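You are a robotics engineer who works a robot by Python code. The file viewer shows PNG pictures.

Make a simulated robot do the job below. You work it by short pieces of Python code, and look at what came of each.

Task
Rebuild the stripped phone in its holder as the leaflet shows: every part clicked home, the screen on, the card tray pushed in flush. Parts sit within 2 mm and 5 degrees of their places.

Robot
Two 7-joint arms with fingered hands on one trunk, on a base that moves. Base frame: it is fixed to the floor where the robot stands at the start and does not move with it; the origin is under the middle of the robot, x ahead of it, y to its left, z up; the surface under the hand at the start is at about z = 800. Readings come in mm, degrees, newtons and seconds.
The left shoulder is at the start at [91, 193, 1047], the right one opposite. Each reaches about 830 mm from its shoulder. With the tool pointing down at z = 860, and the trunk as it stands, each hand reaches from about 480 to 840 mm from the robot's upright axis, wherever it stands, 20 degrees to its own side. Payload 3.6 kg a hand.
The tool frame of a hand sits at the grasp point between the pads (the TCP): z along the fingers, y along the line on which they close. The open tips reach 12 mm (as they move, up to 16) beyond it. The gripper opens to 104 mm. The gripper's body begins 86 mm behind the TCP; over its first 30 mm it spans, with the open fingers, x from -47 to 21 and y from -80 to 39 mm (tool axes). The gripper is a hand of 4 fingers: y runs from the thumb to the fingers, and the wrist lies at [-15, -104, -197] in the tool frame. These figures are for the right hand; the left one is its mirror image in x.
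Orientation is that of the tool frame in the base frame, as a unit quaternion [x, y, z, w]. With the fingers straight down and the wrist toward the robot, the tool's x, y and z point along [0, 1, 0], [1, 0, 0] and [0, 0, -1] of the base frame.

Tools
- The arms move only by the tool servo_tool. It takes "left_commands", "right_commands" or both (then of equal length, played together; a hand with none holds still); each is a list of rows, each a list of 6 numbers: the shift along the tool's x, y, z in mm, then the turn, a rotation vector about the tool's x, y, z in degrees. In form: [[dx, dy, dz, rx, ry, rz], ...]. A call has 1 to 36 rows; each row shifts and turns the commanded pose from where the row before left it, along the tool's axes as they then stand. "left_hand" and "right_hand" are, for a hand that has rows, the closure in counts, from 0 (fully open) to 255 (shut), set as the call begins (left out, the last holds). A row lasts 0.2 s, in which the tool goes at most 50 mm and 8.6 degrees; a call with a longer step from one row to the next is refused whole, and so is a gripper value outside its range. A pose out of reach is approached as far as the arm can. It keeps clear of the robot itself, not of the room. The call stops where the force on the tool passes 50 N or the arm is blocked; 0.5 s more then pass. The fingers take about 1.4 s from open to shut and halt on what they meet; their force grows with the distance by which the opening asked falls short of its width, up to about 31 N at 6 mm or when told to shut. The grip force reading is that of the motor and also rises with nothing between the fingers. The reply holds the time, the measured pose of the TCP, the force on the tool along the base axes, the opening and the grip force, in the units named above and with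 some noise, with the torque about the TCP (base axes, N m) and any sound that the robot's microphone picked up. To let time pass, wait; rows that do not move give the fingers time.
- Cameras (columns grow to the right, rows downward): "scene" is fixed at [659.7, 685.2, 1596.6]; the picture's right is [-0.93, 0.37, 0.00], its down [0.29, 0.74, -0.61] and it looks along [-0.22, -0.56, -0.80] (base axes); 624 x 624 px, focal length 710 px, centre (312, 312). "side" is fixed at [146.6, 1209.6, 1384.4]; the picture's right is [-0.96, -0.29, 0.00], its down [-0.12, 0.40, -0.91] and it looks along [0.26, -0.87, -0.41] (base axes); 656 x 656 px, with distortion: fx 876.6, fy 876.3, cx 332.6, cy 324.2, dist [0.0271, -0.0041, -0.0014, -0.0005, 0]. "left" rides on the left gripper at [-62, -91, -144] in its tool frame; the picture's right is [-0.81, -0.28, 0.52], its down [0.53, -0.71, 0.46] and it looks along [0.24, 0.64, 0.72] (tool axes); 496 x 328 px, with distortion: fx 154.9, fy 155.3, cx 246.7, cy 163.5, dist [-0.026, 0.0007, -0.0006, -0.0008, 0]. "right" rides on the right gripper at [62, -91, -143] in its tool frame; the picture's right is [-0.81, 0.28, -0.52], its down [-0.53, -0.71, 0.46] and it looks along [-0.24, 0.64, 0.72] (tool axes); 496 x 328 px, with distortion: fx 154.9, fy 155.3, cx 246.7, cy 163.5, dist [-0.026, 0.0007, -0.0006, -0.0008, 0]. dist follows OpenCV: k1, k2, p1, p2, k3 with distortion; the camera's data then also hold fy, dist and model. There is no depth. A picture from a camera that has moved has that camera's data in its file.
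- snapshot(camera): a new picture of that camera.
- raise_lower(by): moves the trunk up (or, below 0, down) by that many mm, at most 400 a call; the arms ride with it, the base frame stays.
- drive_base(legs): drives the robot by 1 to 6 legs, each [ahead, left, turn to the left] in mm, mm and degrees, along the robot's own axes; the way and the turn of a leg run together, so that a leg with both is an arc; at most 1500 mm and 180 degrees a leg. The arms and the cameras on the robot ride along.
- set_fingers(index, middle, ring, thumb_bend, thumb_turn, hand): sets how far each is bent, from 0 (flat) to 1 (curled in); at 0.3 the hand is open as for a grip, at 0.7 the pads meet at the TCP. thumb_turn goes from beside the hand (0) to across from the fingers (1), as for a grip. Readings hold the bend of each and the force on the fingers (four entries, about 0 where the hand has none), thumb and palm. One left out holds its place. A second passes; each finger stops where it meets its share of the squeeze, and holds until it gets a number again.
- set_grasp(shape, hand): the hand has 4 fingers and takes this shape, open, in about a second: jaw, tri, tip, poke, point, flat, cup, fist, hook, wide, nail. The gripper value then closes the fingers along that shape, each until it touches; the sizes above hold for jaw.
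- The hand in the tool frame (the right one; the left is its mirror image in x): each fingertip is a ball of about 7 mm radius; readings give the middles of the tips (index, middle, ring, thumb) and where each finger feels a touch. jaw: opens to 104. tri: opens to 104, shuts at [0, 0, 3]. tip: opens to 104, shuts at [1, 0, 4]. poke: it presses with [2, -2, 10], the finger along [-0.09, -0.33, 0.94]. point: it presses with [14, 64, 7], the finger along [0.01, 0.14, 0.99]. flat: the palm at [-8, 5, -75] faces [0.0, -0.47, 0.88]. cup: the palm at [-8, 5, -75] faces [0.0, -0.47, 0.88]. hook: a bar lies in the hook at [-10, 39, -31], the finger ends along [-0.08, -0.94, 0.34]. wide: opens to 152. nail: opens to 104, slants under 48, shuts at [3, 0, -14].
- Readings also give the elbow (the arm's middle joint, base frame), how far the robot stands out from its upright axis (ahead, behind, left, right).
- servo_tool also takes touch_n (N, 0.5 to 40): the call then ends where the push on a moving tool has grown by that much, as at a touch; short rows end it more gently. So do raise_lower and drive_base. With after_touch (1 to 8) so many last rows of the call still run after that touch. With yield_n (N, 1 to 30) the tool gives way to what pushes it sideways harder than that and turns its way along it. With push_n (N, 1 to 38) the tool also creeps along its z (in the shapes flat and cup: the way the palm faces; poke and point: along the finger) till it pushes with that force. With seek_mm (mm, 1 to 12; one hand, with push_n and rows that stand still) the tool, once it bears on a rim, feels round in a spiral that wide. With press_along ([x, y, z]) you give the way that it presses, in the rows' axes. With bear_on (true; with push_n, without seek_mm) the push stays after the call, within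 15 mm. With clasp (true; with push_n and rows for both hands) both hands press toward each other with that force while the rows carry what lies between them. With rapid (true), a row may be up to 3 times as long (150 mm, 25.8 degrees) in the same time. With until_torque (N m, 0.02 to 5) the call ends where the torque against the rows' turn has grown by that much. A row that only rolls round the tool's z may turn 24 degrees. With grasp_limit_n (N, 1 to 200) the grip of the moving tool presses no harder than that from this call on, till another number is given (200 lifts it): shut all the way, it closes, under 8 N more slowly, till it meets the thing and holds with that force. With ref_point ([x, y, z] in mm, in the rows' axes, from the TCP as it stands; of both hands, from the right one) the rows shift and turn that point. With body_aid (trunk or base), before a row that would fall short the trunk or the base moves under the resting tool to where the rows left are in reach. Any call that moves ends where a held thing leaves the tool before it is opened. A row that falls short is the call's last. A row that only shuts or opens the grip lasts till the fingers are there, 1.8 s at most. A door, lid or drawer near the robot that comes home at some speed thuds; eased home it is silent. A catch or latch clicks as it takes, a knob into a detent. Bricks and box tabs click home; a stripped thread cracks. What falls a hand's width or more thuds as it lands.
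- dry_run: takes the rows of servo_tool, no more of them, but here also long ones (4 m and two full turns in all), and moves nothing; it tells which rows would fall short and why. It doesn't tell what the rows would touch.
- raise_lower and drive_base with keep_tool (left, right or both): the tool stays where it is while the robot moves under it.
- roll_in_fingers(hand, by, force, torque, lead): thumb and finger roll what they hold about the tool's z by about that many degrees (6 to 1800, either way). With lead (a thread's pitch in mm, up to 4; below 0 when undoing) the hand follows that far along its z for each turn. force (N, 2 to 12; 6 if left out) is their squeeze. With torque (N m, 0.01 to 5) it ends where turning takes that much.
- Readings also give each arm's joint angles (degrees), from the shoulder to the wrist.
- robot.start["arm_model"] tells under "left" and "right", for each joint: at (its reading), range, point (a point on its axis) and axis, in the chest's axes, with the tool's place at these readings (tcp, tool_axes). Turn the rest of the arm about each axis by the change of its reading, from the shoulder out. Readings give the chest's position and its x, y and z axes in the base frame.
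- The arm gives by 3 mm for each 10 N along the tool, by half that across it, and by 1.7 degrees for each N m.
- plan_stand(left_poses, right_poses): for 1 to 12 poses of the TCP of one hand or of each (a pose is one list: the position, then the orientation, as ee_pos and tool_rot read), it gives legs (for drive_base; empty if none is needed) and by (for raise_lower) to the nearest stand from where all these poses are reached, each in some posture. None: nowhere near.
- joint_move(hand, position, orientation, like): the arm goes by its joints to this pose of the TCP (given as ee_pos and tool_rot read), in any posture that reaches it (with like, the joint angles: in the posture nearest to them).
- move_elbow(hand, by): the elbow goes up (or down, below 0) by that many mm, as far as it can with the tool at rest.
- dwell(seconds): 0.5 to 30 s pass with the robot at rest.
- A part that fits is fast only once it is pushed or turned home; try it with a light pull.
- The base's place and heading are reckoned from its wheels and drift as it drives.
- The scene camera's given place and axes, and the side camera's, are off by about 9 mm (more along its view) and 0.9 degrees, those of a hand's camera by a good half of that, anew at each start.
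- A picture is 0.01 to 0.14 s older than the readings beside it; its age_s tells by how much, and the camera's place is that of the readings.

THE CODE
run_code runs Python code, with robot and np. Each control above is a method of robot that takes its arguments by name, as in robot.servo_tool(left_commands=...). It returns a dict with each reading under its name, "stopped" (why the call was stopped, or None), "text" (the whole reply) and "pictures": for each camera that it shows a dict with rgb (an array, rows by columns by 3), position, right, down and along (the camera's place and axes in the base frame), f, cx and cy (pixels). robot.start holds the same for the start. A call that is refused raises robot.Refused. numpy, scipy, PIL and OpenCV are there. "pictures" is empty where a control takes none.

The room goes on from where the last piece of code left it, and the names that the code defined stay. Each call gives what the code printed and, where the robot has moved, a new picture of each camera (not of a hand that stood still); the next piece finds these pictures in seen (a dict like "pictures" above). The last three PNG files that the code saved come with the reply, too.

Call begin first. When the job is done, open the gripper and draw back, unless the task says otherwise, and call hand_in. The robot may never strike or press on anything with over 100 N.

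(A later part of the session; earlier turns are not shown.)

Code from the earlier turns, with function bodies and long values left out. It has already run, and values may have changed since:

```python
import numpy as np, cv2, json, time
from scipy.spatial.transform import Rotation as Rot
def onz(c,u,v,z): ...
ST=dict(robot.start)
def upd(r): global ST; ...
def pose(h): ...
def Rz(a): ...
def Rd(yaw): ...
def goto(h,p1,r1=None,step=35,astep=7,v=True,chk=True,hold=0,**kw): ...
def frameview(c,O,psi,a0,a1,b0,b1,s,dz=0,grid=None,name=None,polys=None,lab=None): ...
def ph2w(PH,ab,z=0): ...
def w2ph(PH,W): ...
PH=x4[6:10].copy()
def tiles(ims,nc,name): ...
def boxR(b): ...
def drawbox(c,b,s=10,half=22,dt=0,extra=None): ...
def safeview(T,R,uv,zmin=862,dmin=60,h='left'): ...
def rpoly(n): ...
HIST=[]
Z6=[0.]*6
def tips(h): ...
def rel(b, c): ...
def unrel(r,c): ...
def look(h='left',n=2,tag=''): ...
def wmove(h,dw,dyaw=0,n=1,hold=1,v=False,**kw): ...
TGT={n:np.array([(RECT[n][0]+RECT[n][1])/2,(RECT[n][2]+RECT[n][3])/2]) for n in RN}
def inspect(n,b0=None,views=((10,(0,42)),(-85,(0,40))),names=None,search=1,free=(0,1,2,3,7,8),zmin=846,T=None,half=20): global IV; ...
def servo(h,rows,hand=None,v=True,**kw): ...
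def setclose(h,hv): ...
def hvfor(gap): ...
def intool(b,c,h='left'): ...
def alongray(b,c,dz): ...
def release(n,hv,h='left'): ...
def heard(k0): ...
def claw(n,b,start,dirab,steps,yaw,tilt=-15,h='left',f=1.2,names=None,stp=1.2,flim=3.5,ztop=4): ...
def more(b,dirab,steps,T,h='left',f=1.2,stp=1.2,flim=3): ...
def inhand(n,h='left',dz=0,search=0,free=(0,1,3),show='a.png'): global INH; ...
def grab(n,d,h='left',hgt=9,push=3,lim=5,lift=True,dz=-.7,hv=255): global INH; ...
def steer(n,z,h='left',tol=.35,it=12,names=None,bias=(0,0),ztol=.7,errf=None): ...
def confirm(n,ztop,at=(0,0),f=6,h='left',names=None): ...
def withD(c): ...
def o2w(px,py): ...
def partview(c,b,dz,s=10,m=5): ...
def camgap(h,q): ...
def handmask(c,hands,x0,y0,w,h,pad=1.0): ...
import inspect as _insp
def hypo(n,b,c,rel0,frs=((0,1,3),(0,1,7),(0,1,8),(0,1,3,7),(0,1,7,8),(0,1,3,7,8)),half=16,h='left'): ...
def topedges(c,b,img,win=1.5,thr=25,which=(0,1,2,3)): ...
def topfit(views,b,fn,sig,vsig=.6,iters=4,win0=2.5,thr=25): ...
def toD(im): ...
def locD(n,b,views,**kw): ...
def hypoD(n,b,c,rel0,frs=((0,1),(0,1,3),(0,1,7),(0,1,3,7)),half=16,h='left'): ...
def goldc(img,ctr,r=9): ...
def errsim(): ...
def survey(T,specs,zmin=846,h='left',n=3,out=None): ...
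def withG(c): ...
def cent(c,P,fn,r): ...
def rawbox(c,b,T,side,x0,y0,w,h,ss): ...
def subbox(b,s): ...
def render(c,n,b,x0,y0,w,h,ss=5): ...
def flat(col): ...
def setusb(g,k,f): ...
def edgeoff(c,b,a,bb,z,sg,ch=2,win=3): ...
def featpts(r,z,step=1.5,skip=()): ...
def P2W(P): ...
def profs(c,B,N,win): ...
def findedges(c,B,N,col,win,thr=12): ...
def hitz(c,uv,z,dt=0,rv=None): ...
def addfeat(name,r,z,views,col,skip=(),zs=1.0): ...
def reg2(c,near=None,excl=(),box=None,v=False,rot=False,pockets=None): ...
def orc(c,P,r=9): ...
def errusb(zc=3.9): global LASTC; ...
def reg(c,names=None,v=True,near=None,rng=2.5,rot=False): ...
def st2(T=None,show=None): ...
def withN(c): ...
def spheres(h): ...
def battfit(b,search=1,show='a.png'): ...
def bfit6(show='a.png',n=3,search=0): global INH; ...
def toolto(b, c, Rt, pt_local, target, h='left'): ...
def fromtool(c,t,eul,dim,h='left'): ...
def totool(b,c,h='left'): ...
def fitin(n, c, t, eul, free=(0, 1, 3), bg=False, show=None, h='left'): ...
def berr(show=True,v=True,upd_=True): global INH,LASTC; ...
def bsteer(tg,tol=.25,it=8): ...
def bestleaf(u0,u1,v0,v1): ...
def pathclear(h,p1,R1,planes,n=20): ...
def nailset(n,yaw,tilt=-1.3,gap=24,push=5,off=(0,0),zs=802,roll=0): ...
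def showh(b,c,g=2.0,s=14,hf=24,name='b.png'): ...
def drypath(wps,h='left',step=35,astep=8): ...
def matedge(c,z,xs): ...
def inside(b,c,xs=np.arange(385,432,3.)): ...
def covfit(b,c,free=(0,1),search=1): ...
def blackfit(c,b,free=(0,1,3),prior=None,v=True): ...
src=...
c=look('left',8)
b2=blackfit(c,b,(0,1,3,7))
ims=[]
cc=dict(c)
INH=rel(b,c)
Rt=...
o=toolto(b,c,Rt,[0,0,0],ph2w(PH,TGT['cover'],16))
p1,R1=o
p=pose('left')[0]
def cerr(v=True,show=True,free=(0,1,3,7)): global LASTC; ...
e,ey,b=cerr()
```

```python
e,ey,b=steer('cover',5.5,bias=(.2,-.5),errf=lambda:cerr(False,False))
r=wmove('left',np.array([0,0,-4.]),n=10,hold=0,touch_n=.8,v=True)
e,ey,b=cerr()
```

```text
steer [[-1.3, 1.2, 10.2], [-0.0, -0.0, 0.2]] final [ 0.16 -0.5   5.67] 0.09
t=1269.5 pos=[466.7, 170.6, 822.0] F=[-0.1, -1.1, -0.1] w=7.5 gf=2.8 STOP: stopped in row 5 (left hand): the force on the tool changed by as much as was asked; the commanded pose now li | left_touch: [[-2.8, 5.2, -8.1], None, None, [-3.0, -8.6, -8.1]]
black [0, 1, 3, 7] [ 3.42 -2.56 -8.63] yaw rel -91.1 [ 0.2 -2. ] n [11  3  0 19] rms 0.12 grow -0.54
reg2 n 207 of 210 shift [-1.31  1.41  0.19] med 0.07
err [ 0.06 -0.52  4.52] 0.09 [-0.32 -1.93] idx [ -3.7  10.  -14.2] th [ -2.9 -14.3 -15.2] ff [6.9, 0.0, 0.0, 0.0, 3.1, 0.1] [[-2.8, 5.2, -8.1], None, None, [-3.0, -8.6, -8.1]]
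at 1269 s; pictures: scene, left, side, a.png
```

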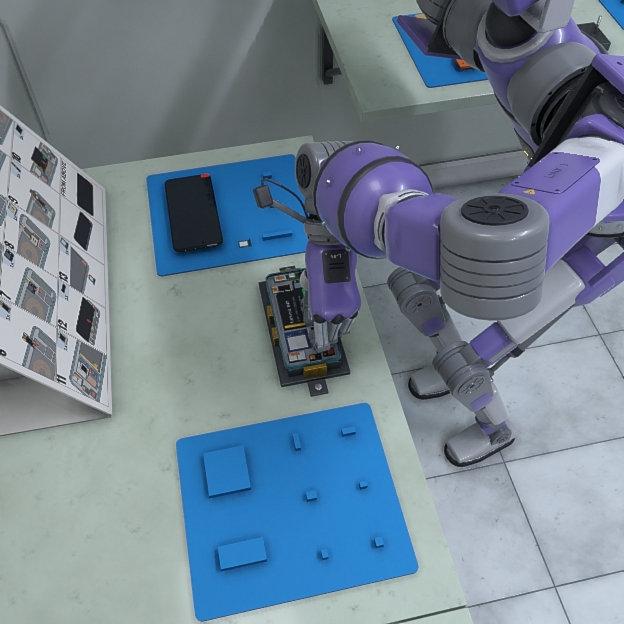

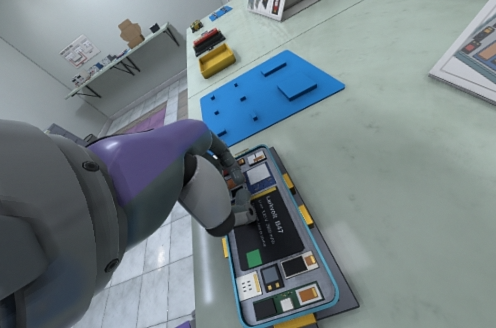

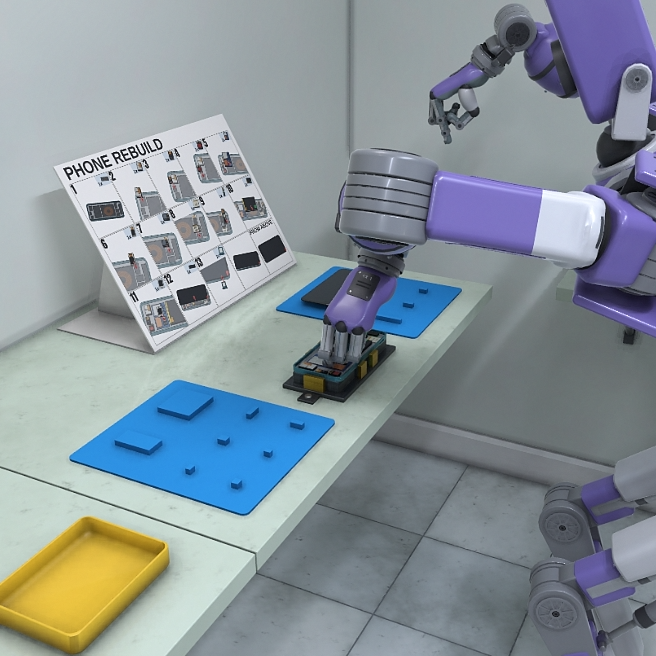

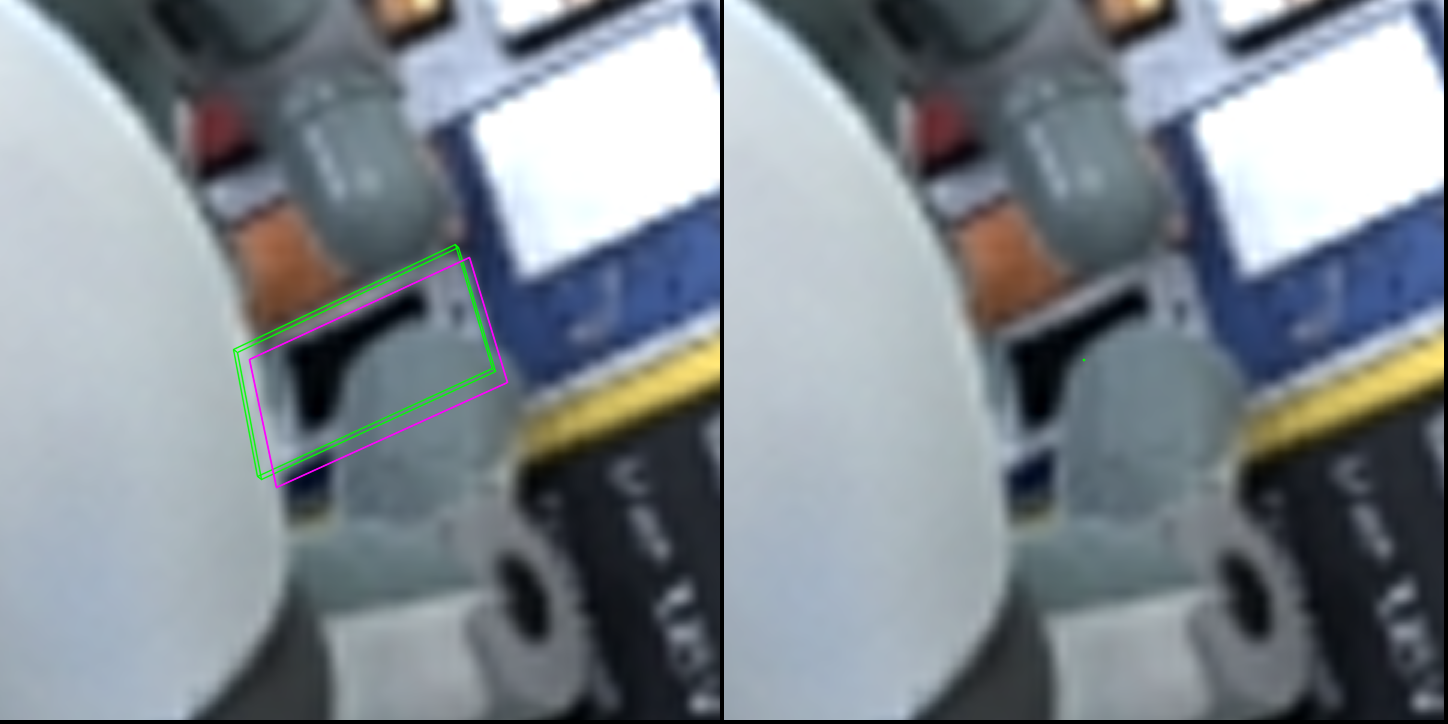

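```python
k0=len(HIST)
r=servo('left',[Z6]*4,hand=hvfor(21));print(tips('left'))
c=look('left',3);showh(b,c,g=1.6,s=12,hf=30,name='c.png')
wmove('left',np.array([0,0,8.]),n=2,hold=0);wmove('left',np.array([0,0,35.]),n=2,hold=0)
goto('left',pose('left')[0]+[0,0,8],Rd(50),v=False)
def covinsp(views=((40,(0,38)),(0,(0,42)),(-85,(0,40)))):
    global IV
    T=ph2w(PH,TGT['cover']);IV=[]
    if pose('left')[0][2]<868: wmove('left',np.array([0,0,872-pose('left')[0][2]]),n=3,hold=0)
    for yaw,tilt in views:
        R=Rd(yaw)*Rot.from_euler('xy',tilt,degrees=True);p,d=safeview(T,R,(385,160),846)
        goto('left',p,R,hold=2,v=False);IV.append(reg(look(n=3),None,near=TGT['cover'],rot=True))
    b0=np.r_[ph2w(PH,TGT['cover'],1.3),PH[3],14.76,9.78,.75,0,0]
    a0,b0_=TGT['cover']
    tiles([frameview(c,PH[:3],PH[3],a0-20,a0+20,b0_-20,b0_+20,14,dz=2.05,polys=[rpoly('cover')]) for c in IV],3,'b.png')
    b,_=topfit(IV,b0,lambda c:-c['rgbf'].mean(2),[2,2,1,5,0,0,0,5,5],vsig=.1,thr=25);b[4:6]=[24,14]
    print('err',w2ph(PH,b[:3])-np.r_[TGT['cover'],0],'yaw',round(b[3]-PH[3],2),b[7:]);return b
bC=covinsp();print(heard(k0))
```

```text
t=1270.8 pos=[466.8, 170.6, 822.0] F=[0.5, 0.5, 0.4] w=12.7 gf=0.2 meanF=[0.23, -0.02, 0.23] | left_touch: [[-2.5, 8.2, -8.4], None, None, None]
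idx [ -4.1  13.  -13.4] th [ -2.5 -15.5 -14.8] ff [4.6, 0.0, 0.1, 0.0, 0.1, 0.0]
reg2 n 171 of 176 shift [0.55 0.01 1.11] med 0.13
reg2 n 180 of 187 shift [0.84 0.56 1.16] med 0.08
reg2 n 265 of 315 shift [ 0.25 -1.86  1.15] med 0.09
topfit [459.92 171.67 825.98  -5.57  14.76   9.78   0.75  11.92   5.29] med 0.12 n 92 
 [[0.0, 0.0, 0.0], [0.0, -0.0, 0.0], [-0.1, -0.0, -0.0]]
err [ 0.07 -0.14  0.3 ] yaw 3.45 [11.92  5.29]
[]
at 1281 s; pictures: scene, left, side, c.png, b.png
```

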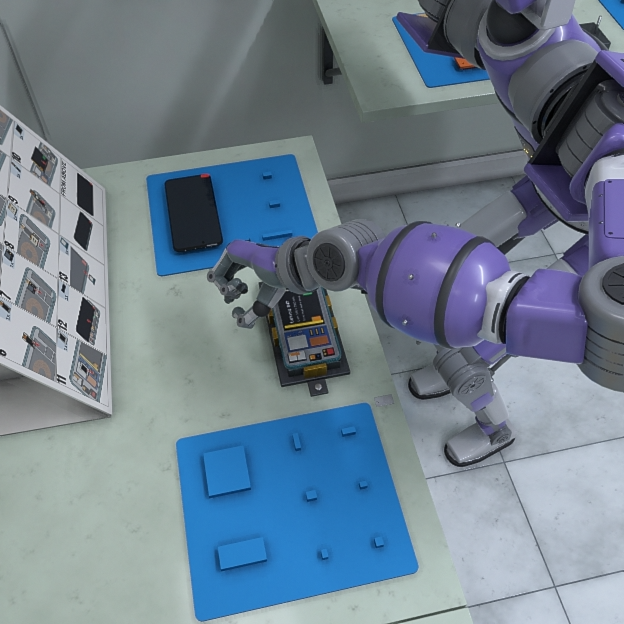

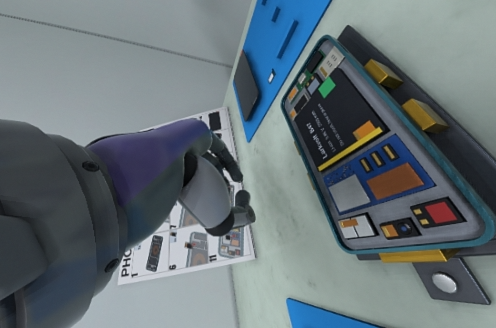

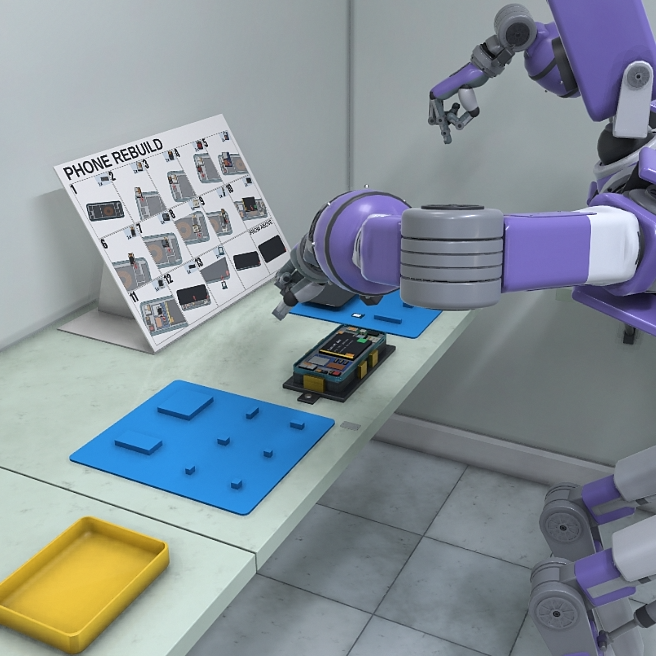

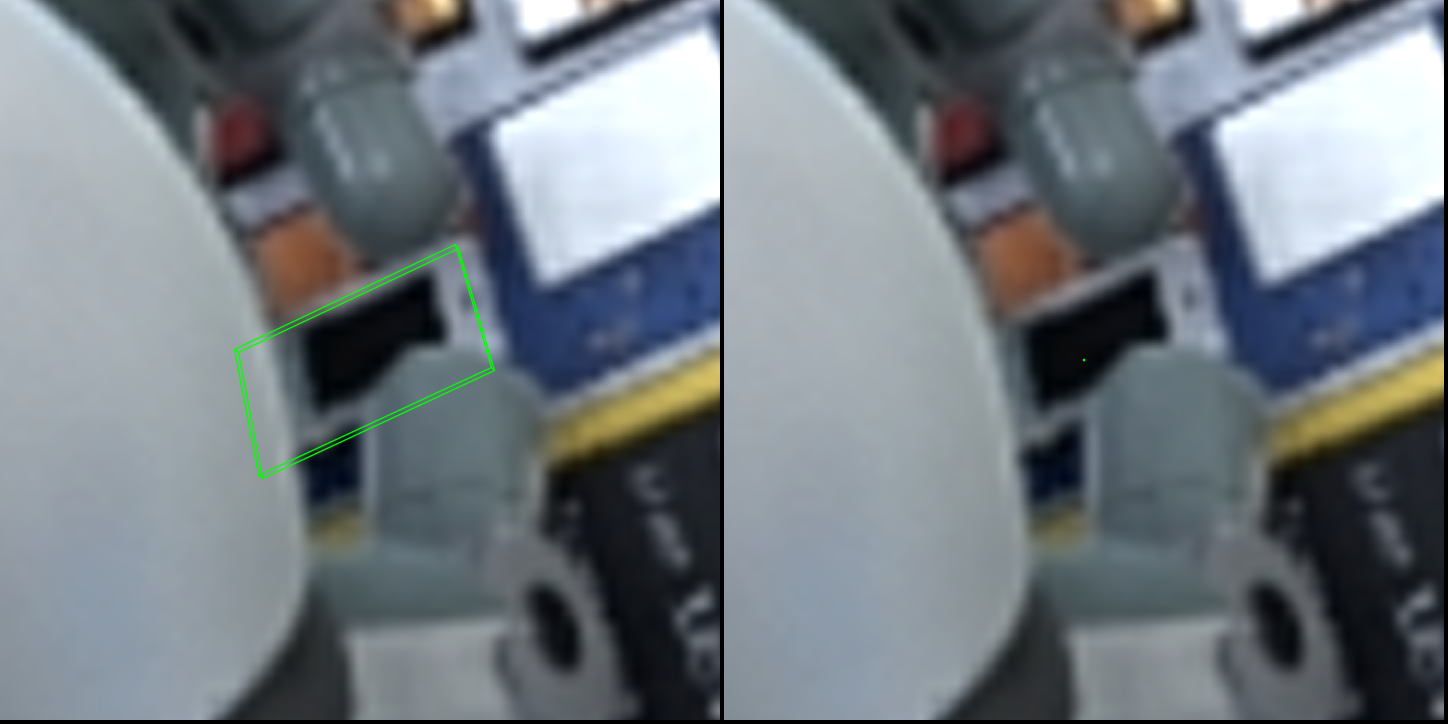

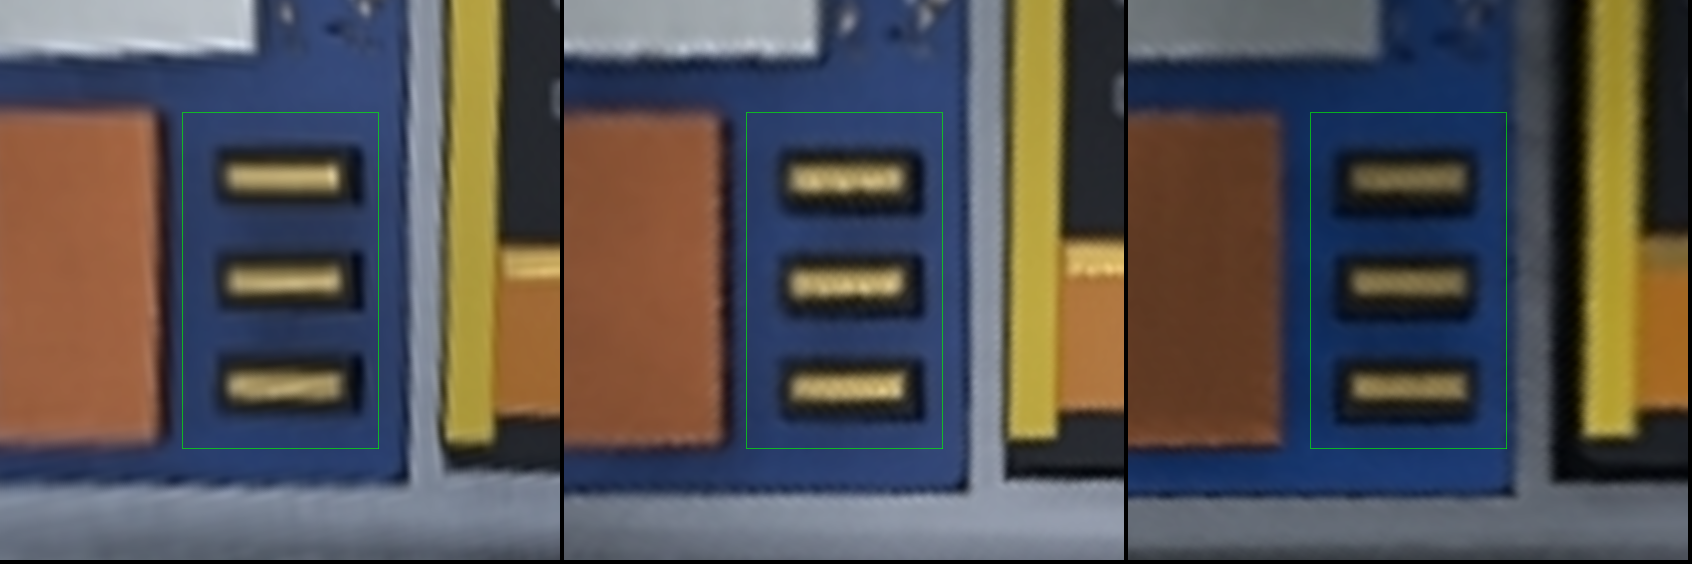

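```python
cs_=seen['scene'];cd_=seen['side']
print(onz(cs_,383,401,799.7),onz(cd_,350,426,799.7))
for x in HIST[k0:]: print(x[4]['time'],x[4]['left_finger forces'][0],x[4].get('heard'),np.round(x[4]['left_ee_pos']) if 'left_ee_pos' in x[4] else '')
Tq=(onz(cs_,383,401,799.7)+onz(cd_,350,426,799.7))/2
goto('left',[520,230,885],Rd(-20),v=False)
DV=survey(Tq,[(-30,(0,40),(385,160)),(10,(0,40),(385,160)),(50,(0,38),(385,160))],zmin=840)
tiles([frameview(c,[0,0,800],0,round(Tq[0])-60,round(Tq[0])+60,round(Tq[1])-60,round(Tq[1])+60,5,grid=10) for c in DV],3,'a.png')
```

```text
[405.96 288.49 799.7 ] [403.55 273.3  799.7 ]
1270.8 4.6 None [467. 171. 822.]
1271.6 4.2 None [465. 172. 831.]
1272.5 3.8 None [466. 173. 866.]
1274.0 2.6 None [467. 173. 874.]
1276.1 0.0 None [429. 285. 870.]
1277.9 0.0 None [516. 275. 872.]
1281.0 0.0 None [568. 129. 870.]
-30 (0, 40) [495. 343. 864.] [-60. -12. 131.] 147 95.0 [ 145.   85. -115.  136.   37.  -65.   22.]
10 (0, 40) [434. 386. 864.] [-39. -50. 132.] 147 95.0 [ 140.   77. -111.  139.   38. -102.   55.]
50 (0, 38) [357. 380. 866.] [ -0. -62. 138.] 153 95.0 [ 164.   62. -138.  134.   71. -116.  100.]
at 1289 s; pictures: scene, left, side, a.png
```

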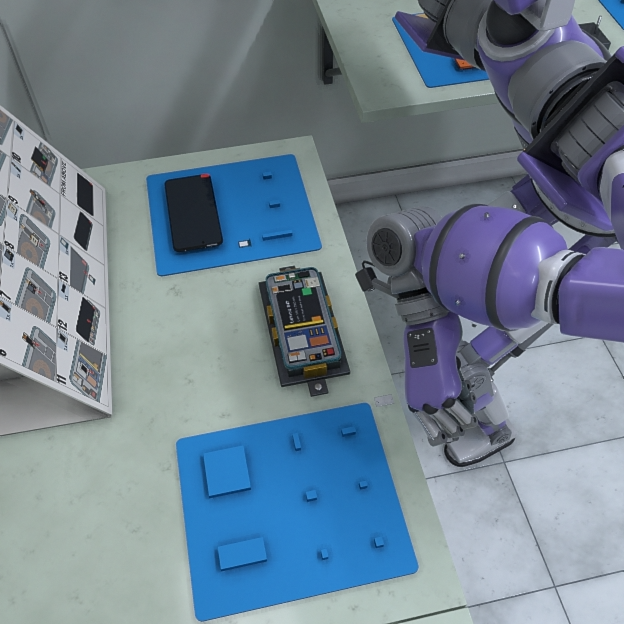

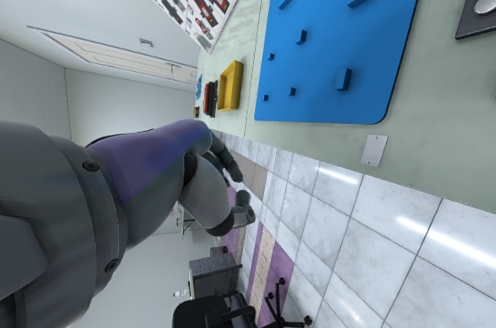

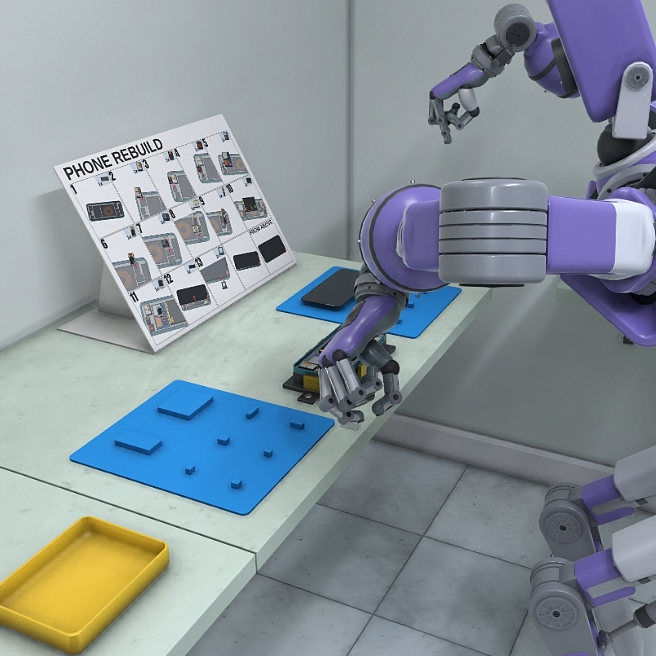

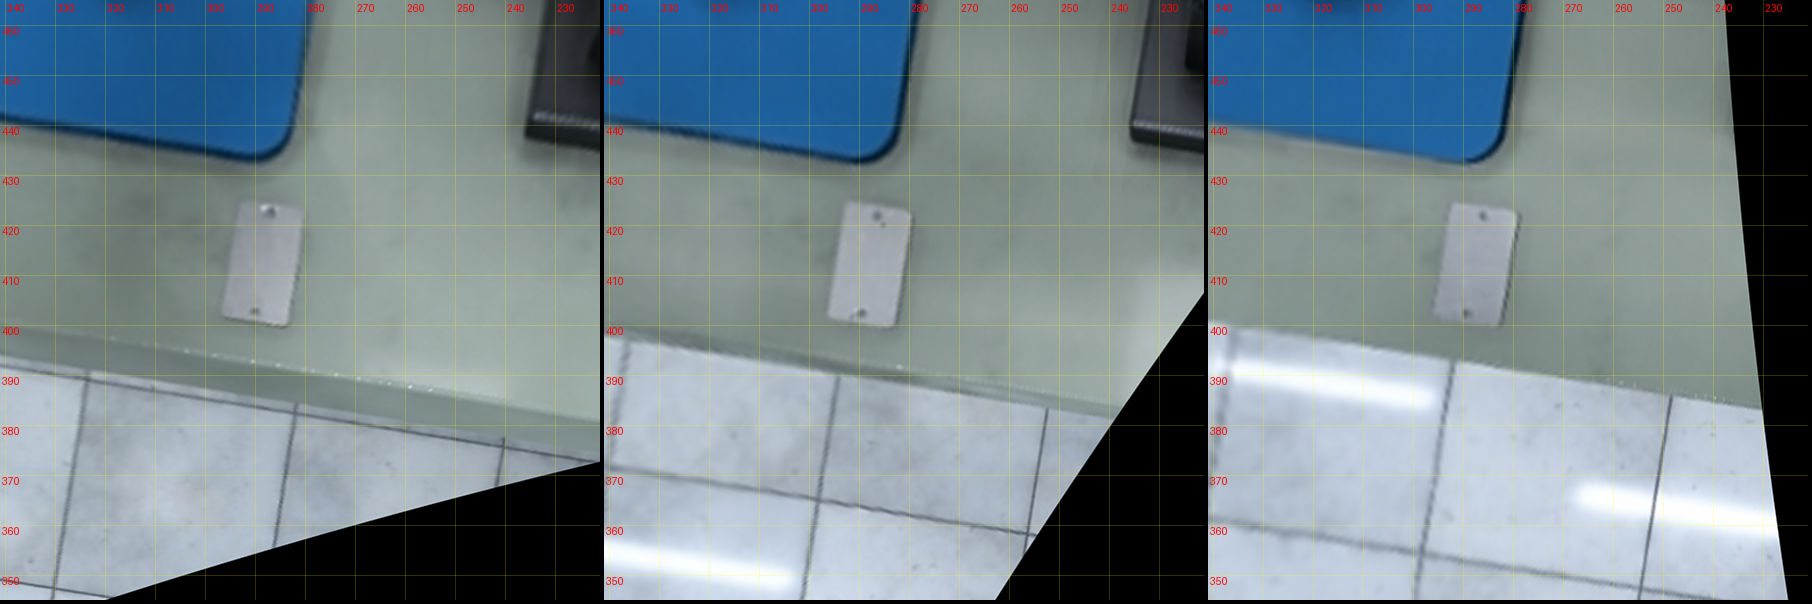

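```python
b0=np.array([412.3,288.3,799.3,-9,24,14,.75,0,0])
bU,DVr=topfit(DV,b0,lambda c:(c['rgbf'][...,0]+c['rgbf'][...,2]-2*c['rgbf'][...,1]),[2,2,0,3,0,0,0,0,0],thr=8)
goto('left',[480,340,880],Rd(20)*Rot.from_euler('y',15,degrees=True),v=False);goto('left',[520,345,850],Rd(0),v=False)
upd(robot.set_grasp(shape='tip',hand='left'))
for hv in (190,215,235,250):
    setclose('left',hv);t=[]
    for i in range(1): t.append(np.array(ST['left_fingertips']))
    print(hv,ST['left_width'],np.mean(t,0).round(1).tolist())
setclose('left',232)
for tl in (-4,4):
    goto('left',[520,345,818],Rd(0)*Rot.from_euler('x',tl,degrees=True),v=False,step=12)
    wmove('left',np.array([0,0,-12.]),n=16,hold=0,touch_n=1.5);rs=[]
    for i in range(5):
        r=servo('left',[Z6]*2,push_n=2,v=False)
        if r.get('left_touch'): rs.append(r['left_touch'])
    for f_ in (0,3):
        a=[x[f_] for x in rs if x[f_] is not None]
        if a: print(tl,f_,len(a),np.mean(a,0).round(1),ST['left_fingertips'][f_],pose('left')[0])
    wmove('left',np.array([0,0,8.]),n=2)
```

```text
topfit [412.18 287.86 799.3   -8.89  24.    14.     0.75   0.     0.  ] med 0.17 n 192 
 [[-0.2, -0.6, -0.3], [0.3, 0.3, -0.7], [-0.0, 0.1, 0.4]]
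190 28.9 [[-1.5, 20.2, 4.6], [8.1, -3.8, -47.2], [25.2, -7.1, -55.2], [0.1, -21.0, 3.1]]
215 14.6 [[-0.1, 14.4, 3.7], [9.6, -4.2, -48.4], [25.8, -7.4, -55.0], [-0.5, -15.9, 3.1]]
235 10.5 [[-1.5, 11.5, 4.3], [8.3, -4.2, -47.5], [25.2, -7.1, -55.5], [0.5, -11.8, 2.2]]
250 3.2 [[-0.8, 7.6, 3.3], [9.0, -4.3, -47.1], [24.9, -7.2, -55.2], [0.1, -8.8, 3.0]]
t=1305.9 pos=[519.2, 343.8, 816.5] F=[0.9, -0.3, 2.1] w=8.1 gf=0.1 STOP: stopped in row 7 (left hand): the force on the tool changed by as much as was asked; the commanded pose now li | left_touch: [None, None, None, [-2.2, -16.7, 12.6]]
-4 3 5 [ -2.7 -16.1  11.9] [0.2, -12.6, 3.3] [519.4 343.8 816.2]
t=1312.1 pos=[518.3, 345.2, 816.2] F=[0.5, -0.1, 0.5] w=9.6 gf=0.0 STOP: stopped in row 6 (left hand): the force on the tool changed by as much as was asked; the commanded pose now li | left_touch: [[-4.4, 12.3, 12.0], None, None, None]
4 0 5 [-3.4 13.  12.1] [-1.2, 11.5, 4.6] [518.  345.  816.2]
at 1316 s; pictures: scene, left, side
```

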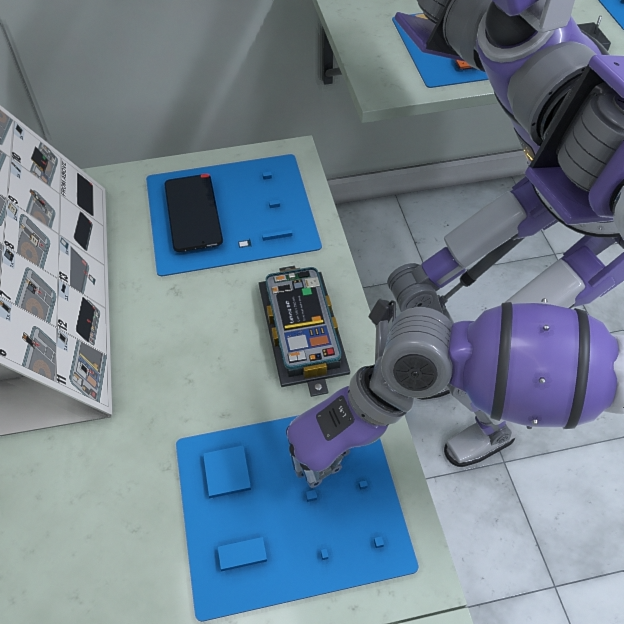

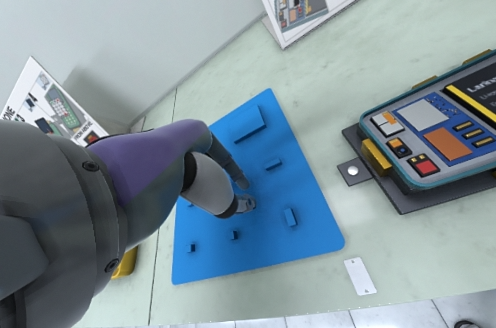

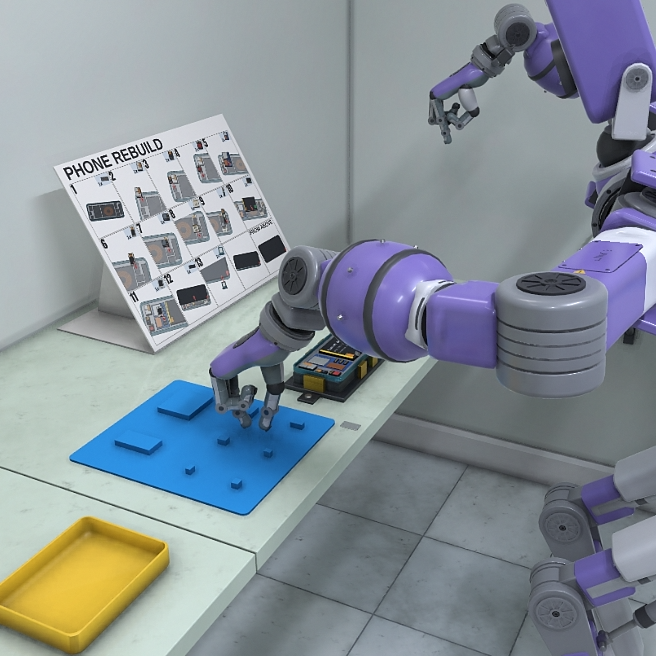

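```python
setclose('left',238)
print(Rd(0).apply([1,0,0]),(Rd(0)*Rot.from_euler('y',10,degrees=True)).apply([1,0,0]))
for rl in (-6,-13,-22):
    goto('left',[520,345,820],Rd(0)*Rot.from_euler('y',rl,degrees=True),v=False,step=12)
    wmove('left',np.array([0,0,-12.]),n=16,hold=0,touch_n=1.5);rs=[]
    for i in range(5):
        r=servo('left',[Z6]*2,push_n=5,v=False)
        if r.get('left_touch'): rs.append(r['left_touch'])
    for f_ in (0,3):
        a=[x[f_] for x in rs if x[f_] is not None]
        if a: print(rl,f_,len(a),np.mean(a,0).round(1),ST['left_fingertips'][f_],ST['left_finger forces'][0 if f_==0 else 4],pose('left')[0])
    wmove('left',np.array([0,0,8.]),n=2)
goto('left',[520,345,845],Rd(-9),v=False)
Rq=Rd(-9)*Rot.from_euler('y',-12,degrees=True)
print(drypath([([412,290,840],Rq),([412,290,811],Rq)]))
for tg in ([450,330,815],[462,420,815],[470,480,815]):
    Rf=Rd(-99)*Rot.from_euler('y',90,degrees=True)
    print(tg,Rf.apply([0,0,1]),drypath([([520,330,880],Rd(-99)),(np.array(tg)+[0,0,90],Rf),(tg,Rf)],astep=8.4,step=45))
```

```text
[0. 1. 0.] [0.   0.98 0.17]
t=1320.6 pos=[518.9, 344.8, 814.6] F=[0.2, -0.8, -0.4] w=7.6 gf=0.0 STOP: stopped in row 9 (left hand): the force on the tool changed by as much as was asked; the commanded pose now li | left_touch: [None, None, None, [3.9, -13.1, 12.0]]
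-6 0 5 [-4.  12.3 12. ] [-1.2, 11.3, 4.0] 5.1 [519.1 344.6 815.2]
-6 3 2 [  1.4 -14.4  11.7] [-0.5, -11.0, 2.9] 0.1 [519.1 344.6 815.2]
t=1327.9 pos=[521.2, 343.5, 815.6] F=[-0.7, -0.6, 0.3] w=9.0 gf=0.1 STOP: stopped in row 10 (left hand): the force on the tool changed by as much as was asked; the commanded pose now l | left_touch: [None, None, None, [6.1, -13.5, 11.5]]
-13 3 5 [  6.2 -13.4  11.3] [-0.2, -11.4, 2.6] 4.1 [519.5 344.2 815.7]
t=1335.7 pos=[519.2, 344.1, 815.8] F=[-0.2, 0.9, 1.6] w=7.3 gf=0.0 STOP: stopped in row 8 (left hand): the force on the tool changed by as much as was asked; the commanded pose now li | left_touch: [None, None, None, [6.0, -12.8, 12.4]]
-22 3 5 [  6.1 -12.7  10.8] [-0.4, -10.8, 3.3] 5.4 [520.  344.7 816.8]
(5, 'every row is in reach\nleft fingertips at the last pose, as now bent (base frame): [[420.0, 285.0, 808.0], [410.0, 308.0, 856.0], [410.0, 326.0, 860.0], [399.0, 290.0, 809.0]]')
[450, 330, 815] [ 0.99 -0.16 -0.  ] (24, 'every row is in reach\nleft fingertips at the last pose, as now bent (base frame): [[451.0, 318.0, 814.0], [403.0, 340.0, 824.0], [395.0, 345.0, 840.0], [453.0, 340.0, 815.0]]')
[462, 420, 815] [ 0.99 -0.16 -0.  ] (24, 'every row is in reach\nleft fingertips at the last pose, as now bent (base frame): [[463.0, 409.0, 814.0], [415.0, 431.0, 824.0], [408.0, 435.0, 840.0], [466.0, 431.0, 815.0]]')
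[470, 480, 815] [ 0.99 -0.16 -0.  ] (24, 'every row is in reach\nleft fingertips at the last pose, as now bent (base frame): [[471.0, 469.0, 813.0], [423.0, 491.0, 824.0], [416.0, 495.0, 840.0], [474.0, 491.0, 814.0]]')
at 1341 s; pictures: scene, left, side
```

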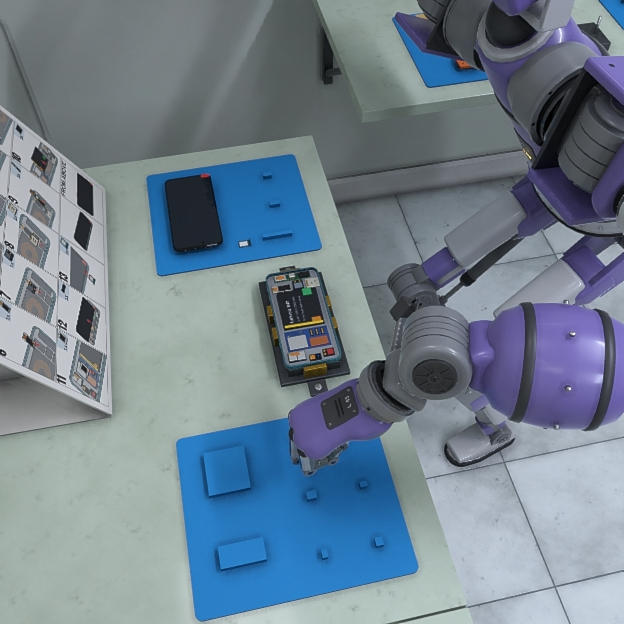

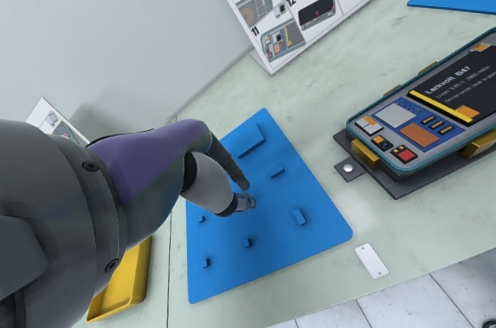

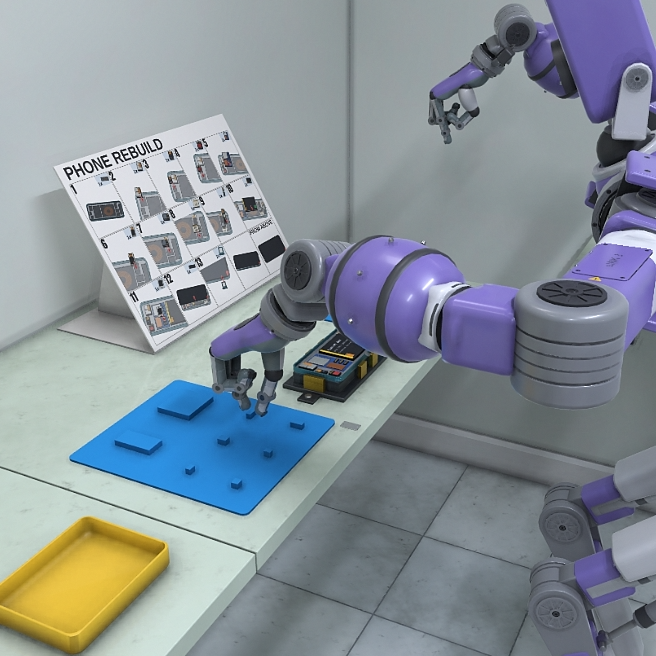

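```python
setclose('left',218);print(tips('left'))
Rq=Rd(bU[3])*Rot.from_euler('xy',[-.5,-6],degrees=True);NM=np.array([0.2,-.85,12.])
pq=bU[:3]-Rq.apply(NM)
goto('left',pq+[0,0,30],Rq,v=False,step=25);print(ST['left_joint angles'])
goto('left',pq+[0,0,7],Rq,v=False,step=8,hold=2)
c=look('left',4);print(c['tcp']+pose('left')[1].apply(NM)-bU[:3])
showh(bU,c,g=1.5,s=12,hf=28)
```

```text
idx [-0.7 14.3  4.3] th [  0.3 -15.1   3. ] ff [0.0, 0.0, 0.0, 0.0, 0.1, 0.1]
[135.3, 98.3, -100.1, 139.4, 70.7, -56.9, 39.7]
[ 0.31 -0.07  8.32]
at 1345 s; pictures: scene, left, side, b.png
```

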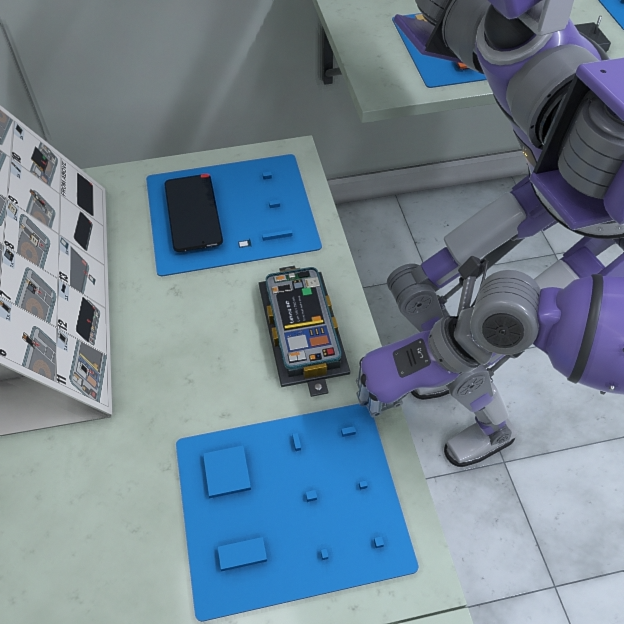

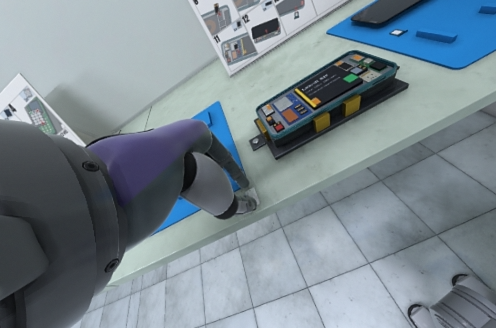

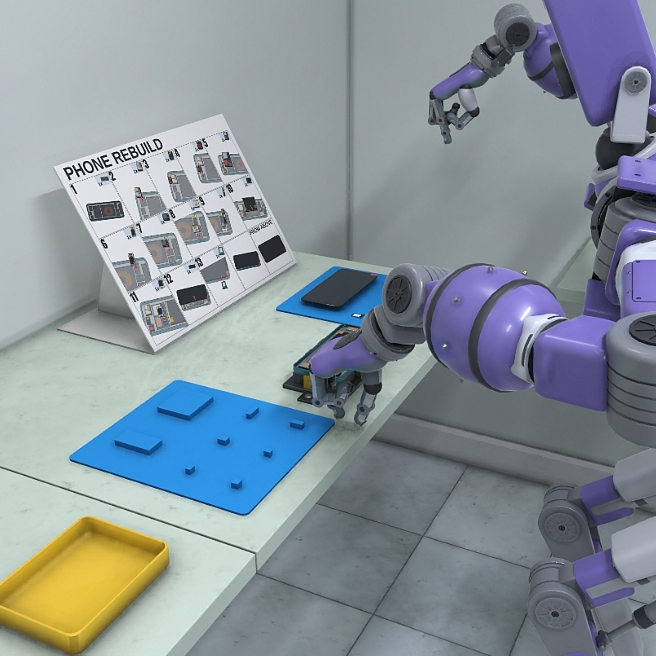

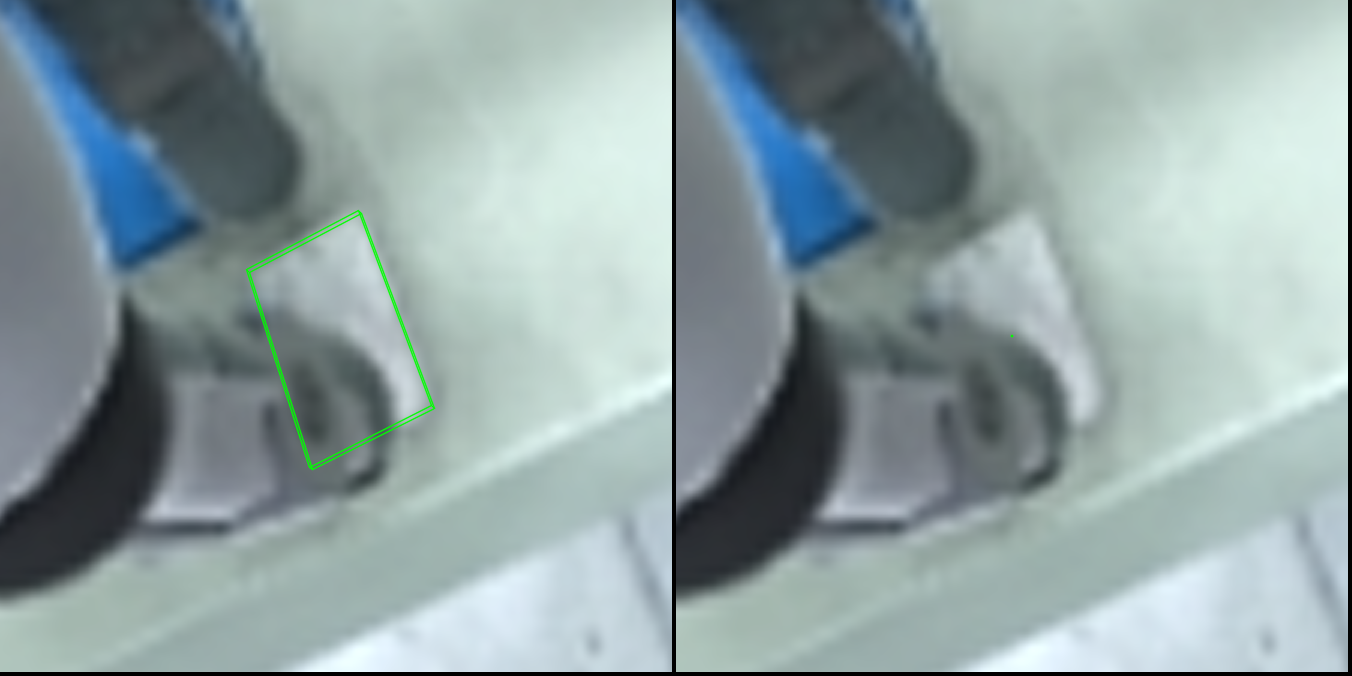

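```python
r=wmove('left',np.array([0,0,-11.]),n=18,hold=0,touch_n=1.5,v=True)
r=servo('left',[Z6]*5,push_n=4);print(tips('left'),r.get('left_touch'))
c=look('left',4);showh(bU,c,g=1.5,s=12,hf=28,name='c.png')
r=servo('left',[Z6]*7,hand=255,push_n=4,grasp_limit_n=2.5);print(tips('left'),r.get('left_touch'))
c=look('left',4);showh(bU,c,g=1.5,s=12,hf=28)
```

```text
t=1348.1 pos=[413.5, 289.0, 810.9] F=[0.2, 0.0, -0.3] w=13.9 gf=0.0 STOP: stopped in row 12 (left hand): the force on the tool changed by as much as was asked; the commanded pose now l
t=1349.5 pos=[413.5, 289.0, 810.5] F=[-2.3, 0.2, 3.9] w=13.9 gf=0.1 meanF=[-0.54, 0.23, 3.85] | left_touch: [[-2.2, 16.9, 11.3], None, None, [5.9, -16.7, 10.1]]
idx [-0.7 14.3  4.3] th [ -0.4 -14.4   2.3] ff [0.7, 0.0, 0.0, 0.0, 3.4, 0.0] [[-2.2, 16.9, 11.3], None, None, [5.9, -16.7, 10.1]]
t=1351.0 pos=[413.6, 288.5, 811.1] F=[0.9, 0.8, 3.5] w=0.0 gf=2.1 meanF=[-0.07, 0.04, 4.28] | left_touch: [[3.1, 8.0, 10.3], None, None, [6.3, -16.8, 12.1]]
idx [-2.5  4.   3.9] th [  0.5 -12.4   4. ] ff [6.2, 0.0, 0.1, 0.0, 9.1, 0.1] [[3.1, 8.0, 10.3], None, None, [6.3, -16.8, 12.1]]
at 1351 s; pictures: scene, left, side, c.png, b.png
```

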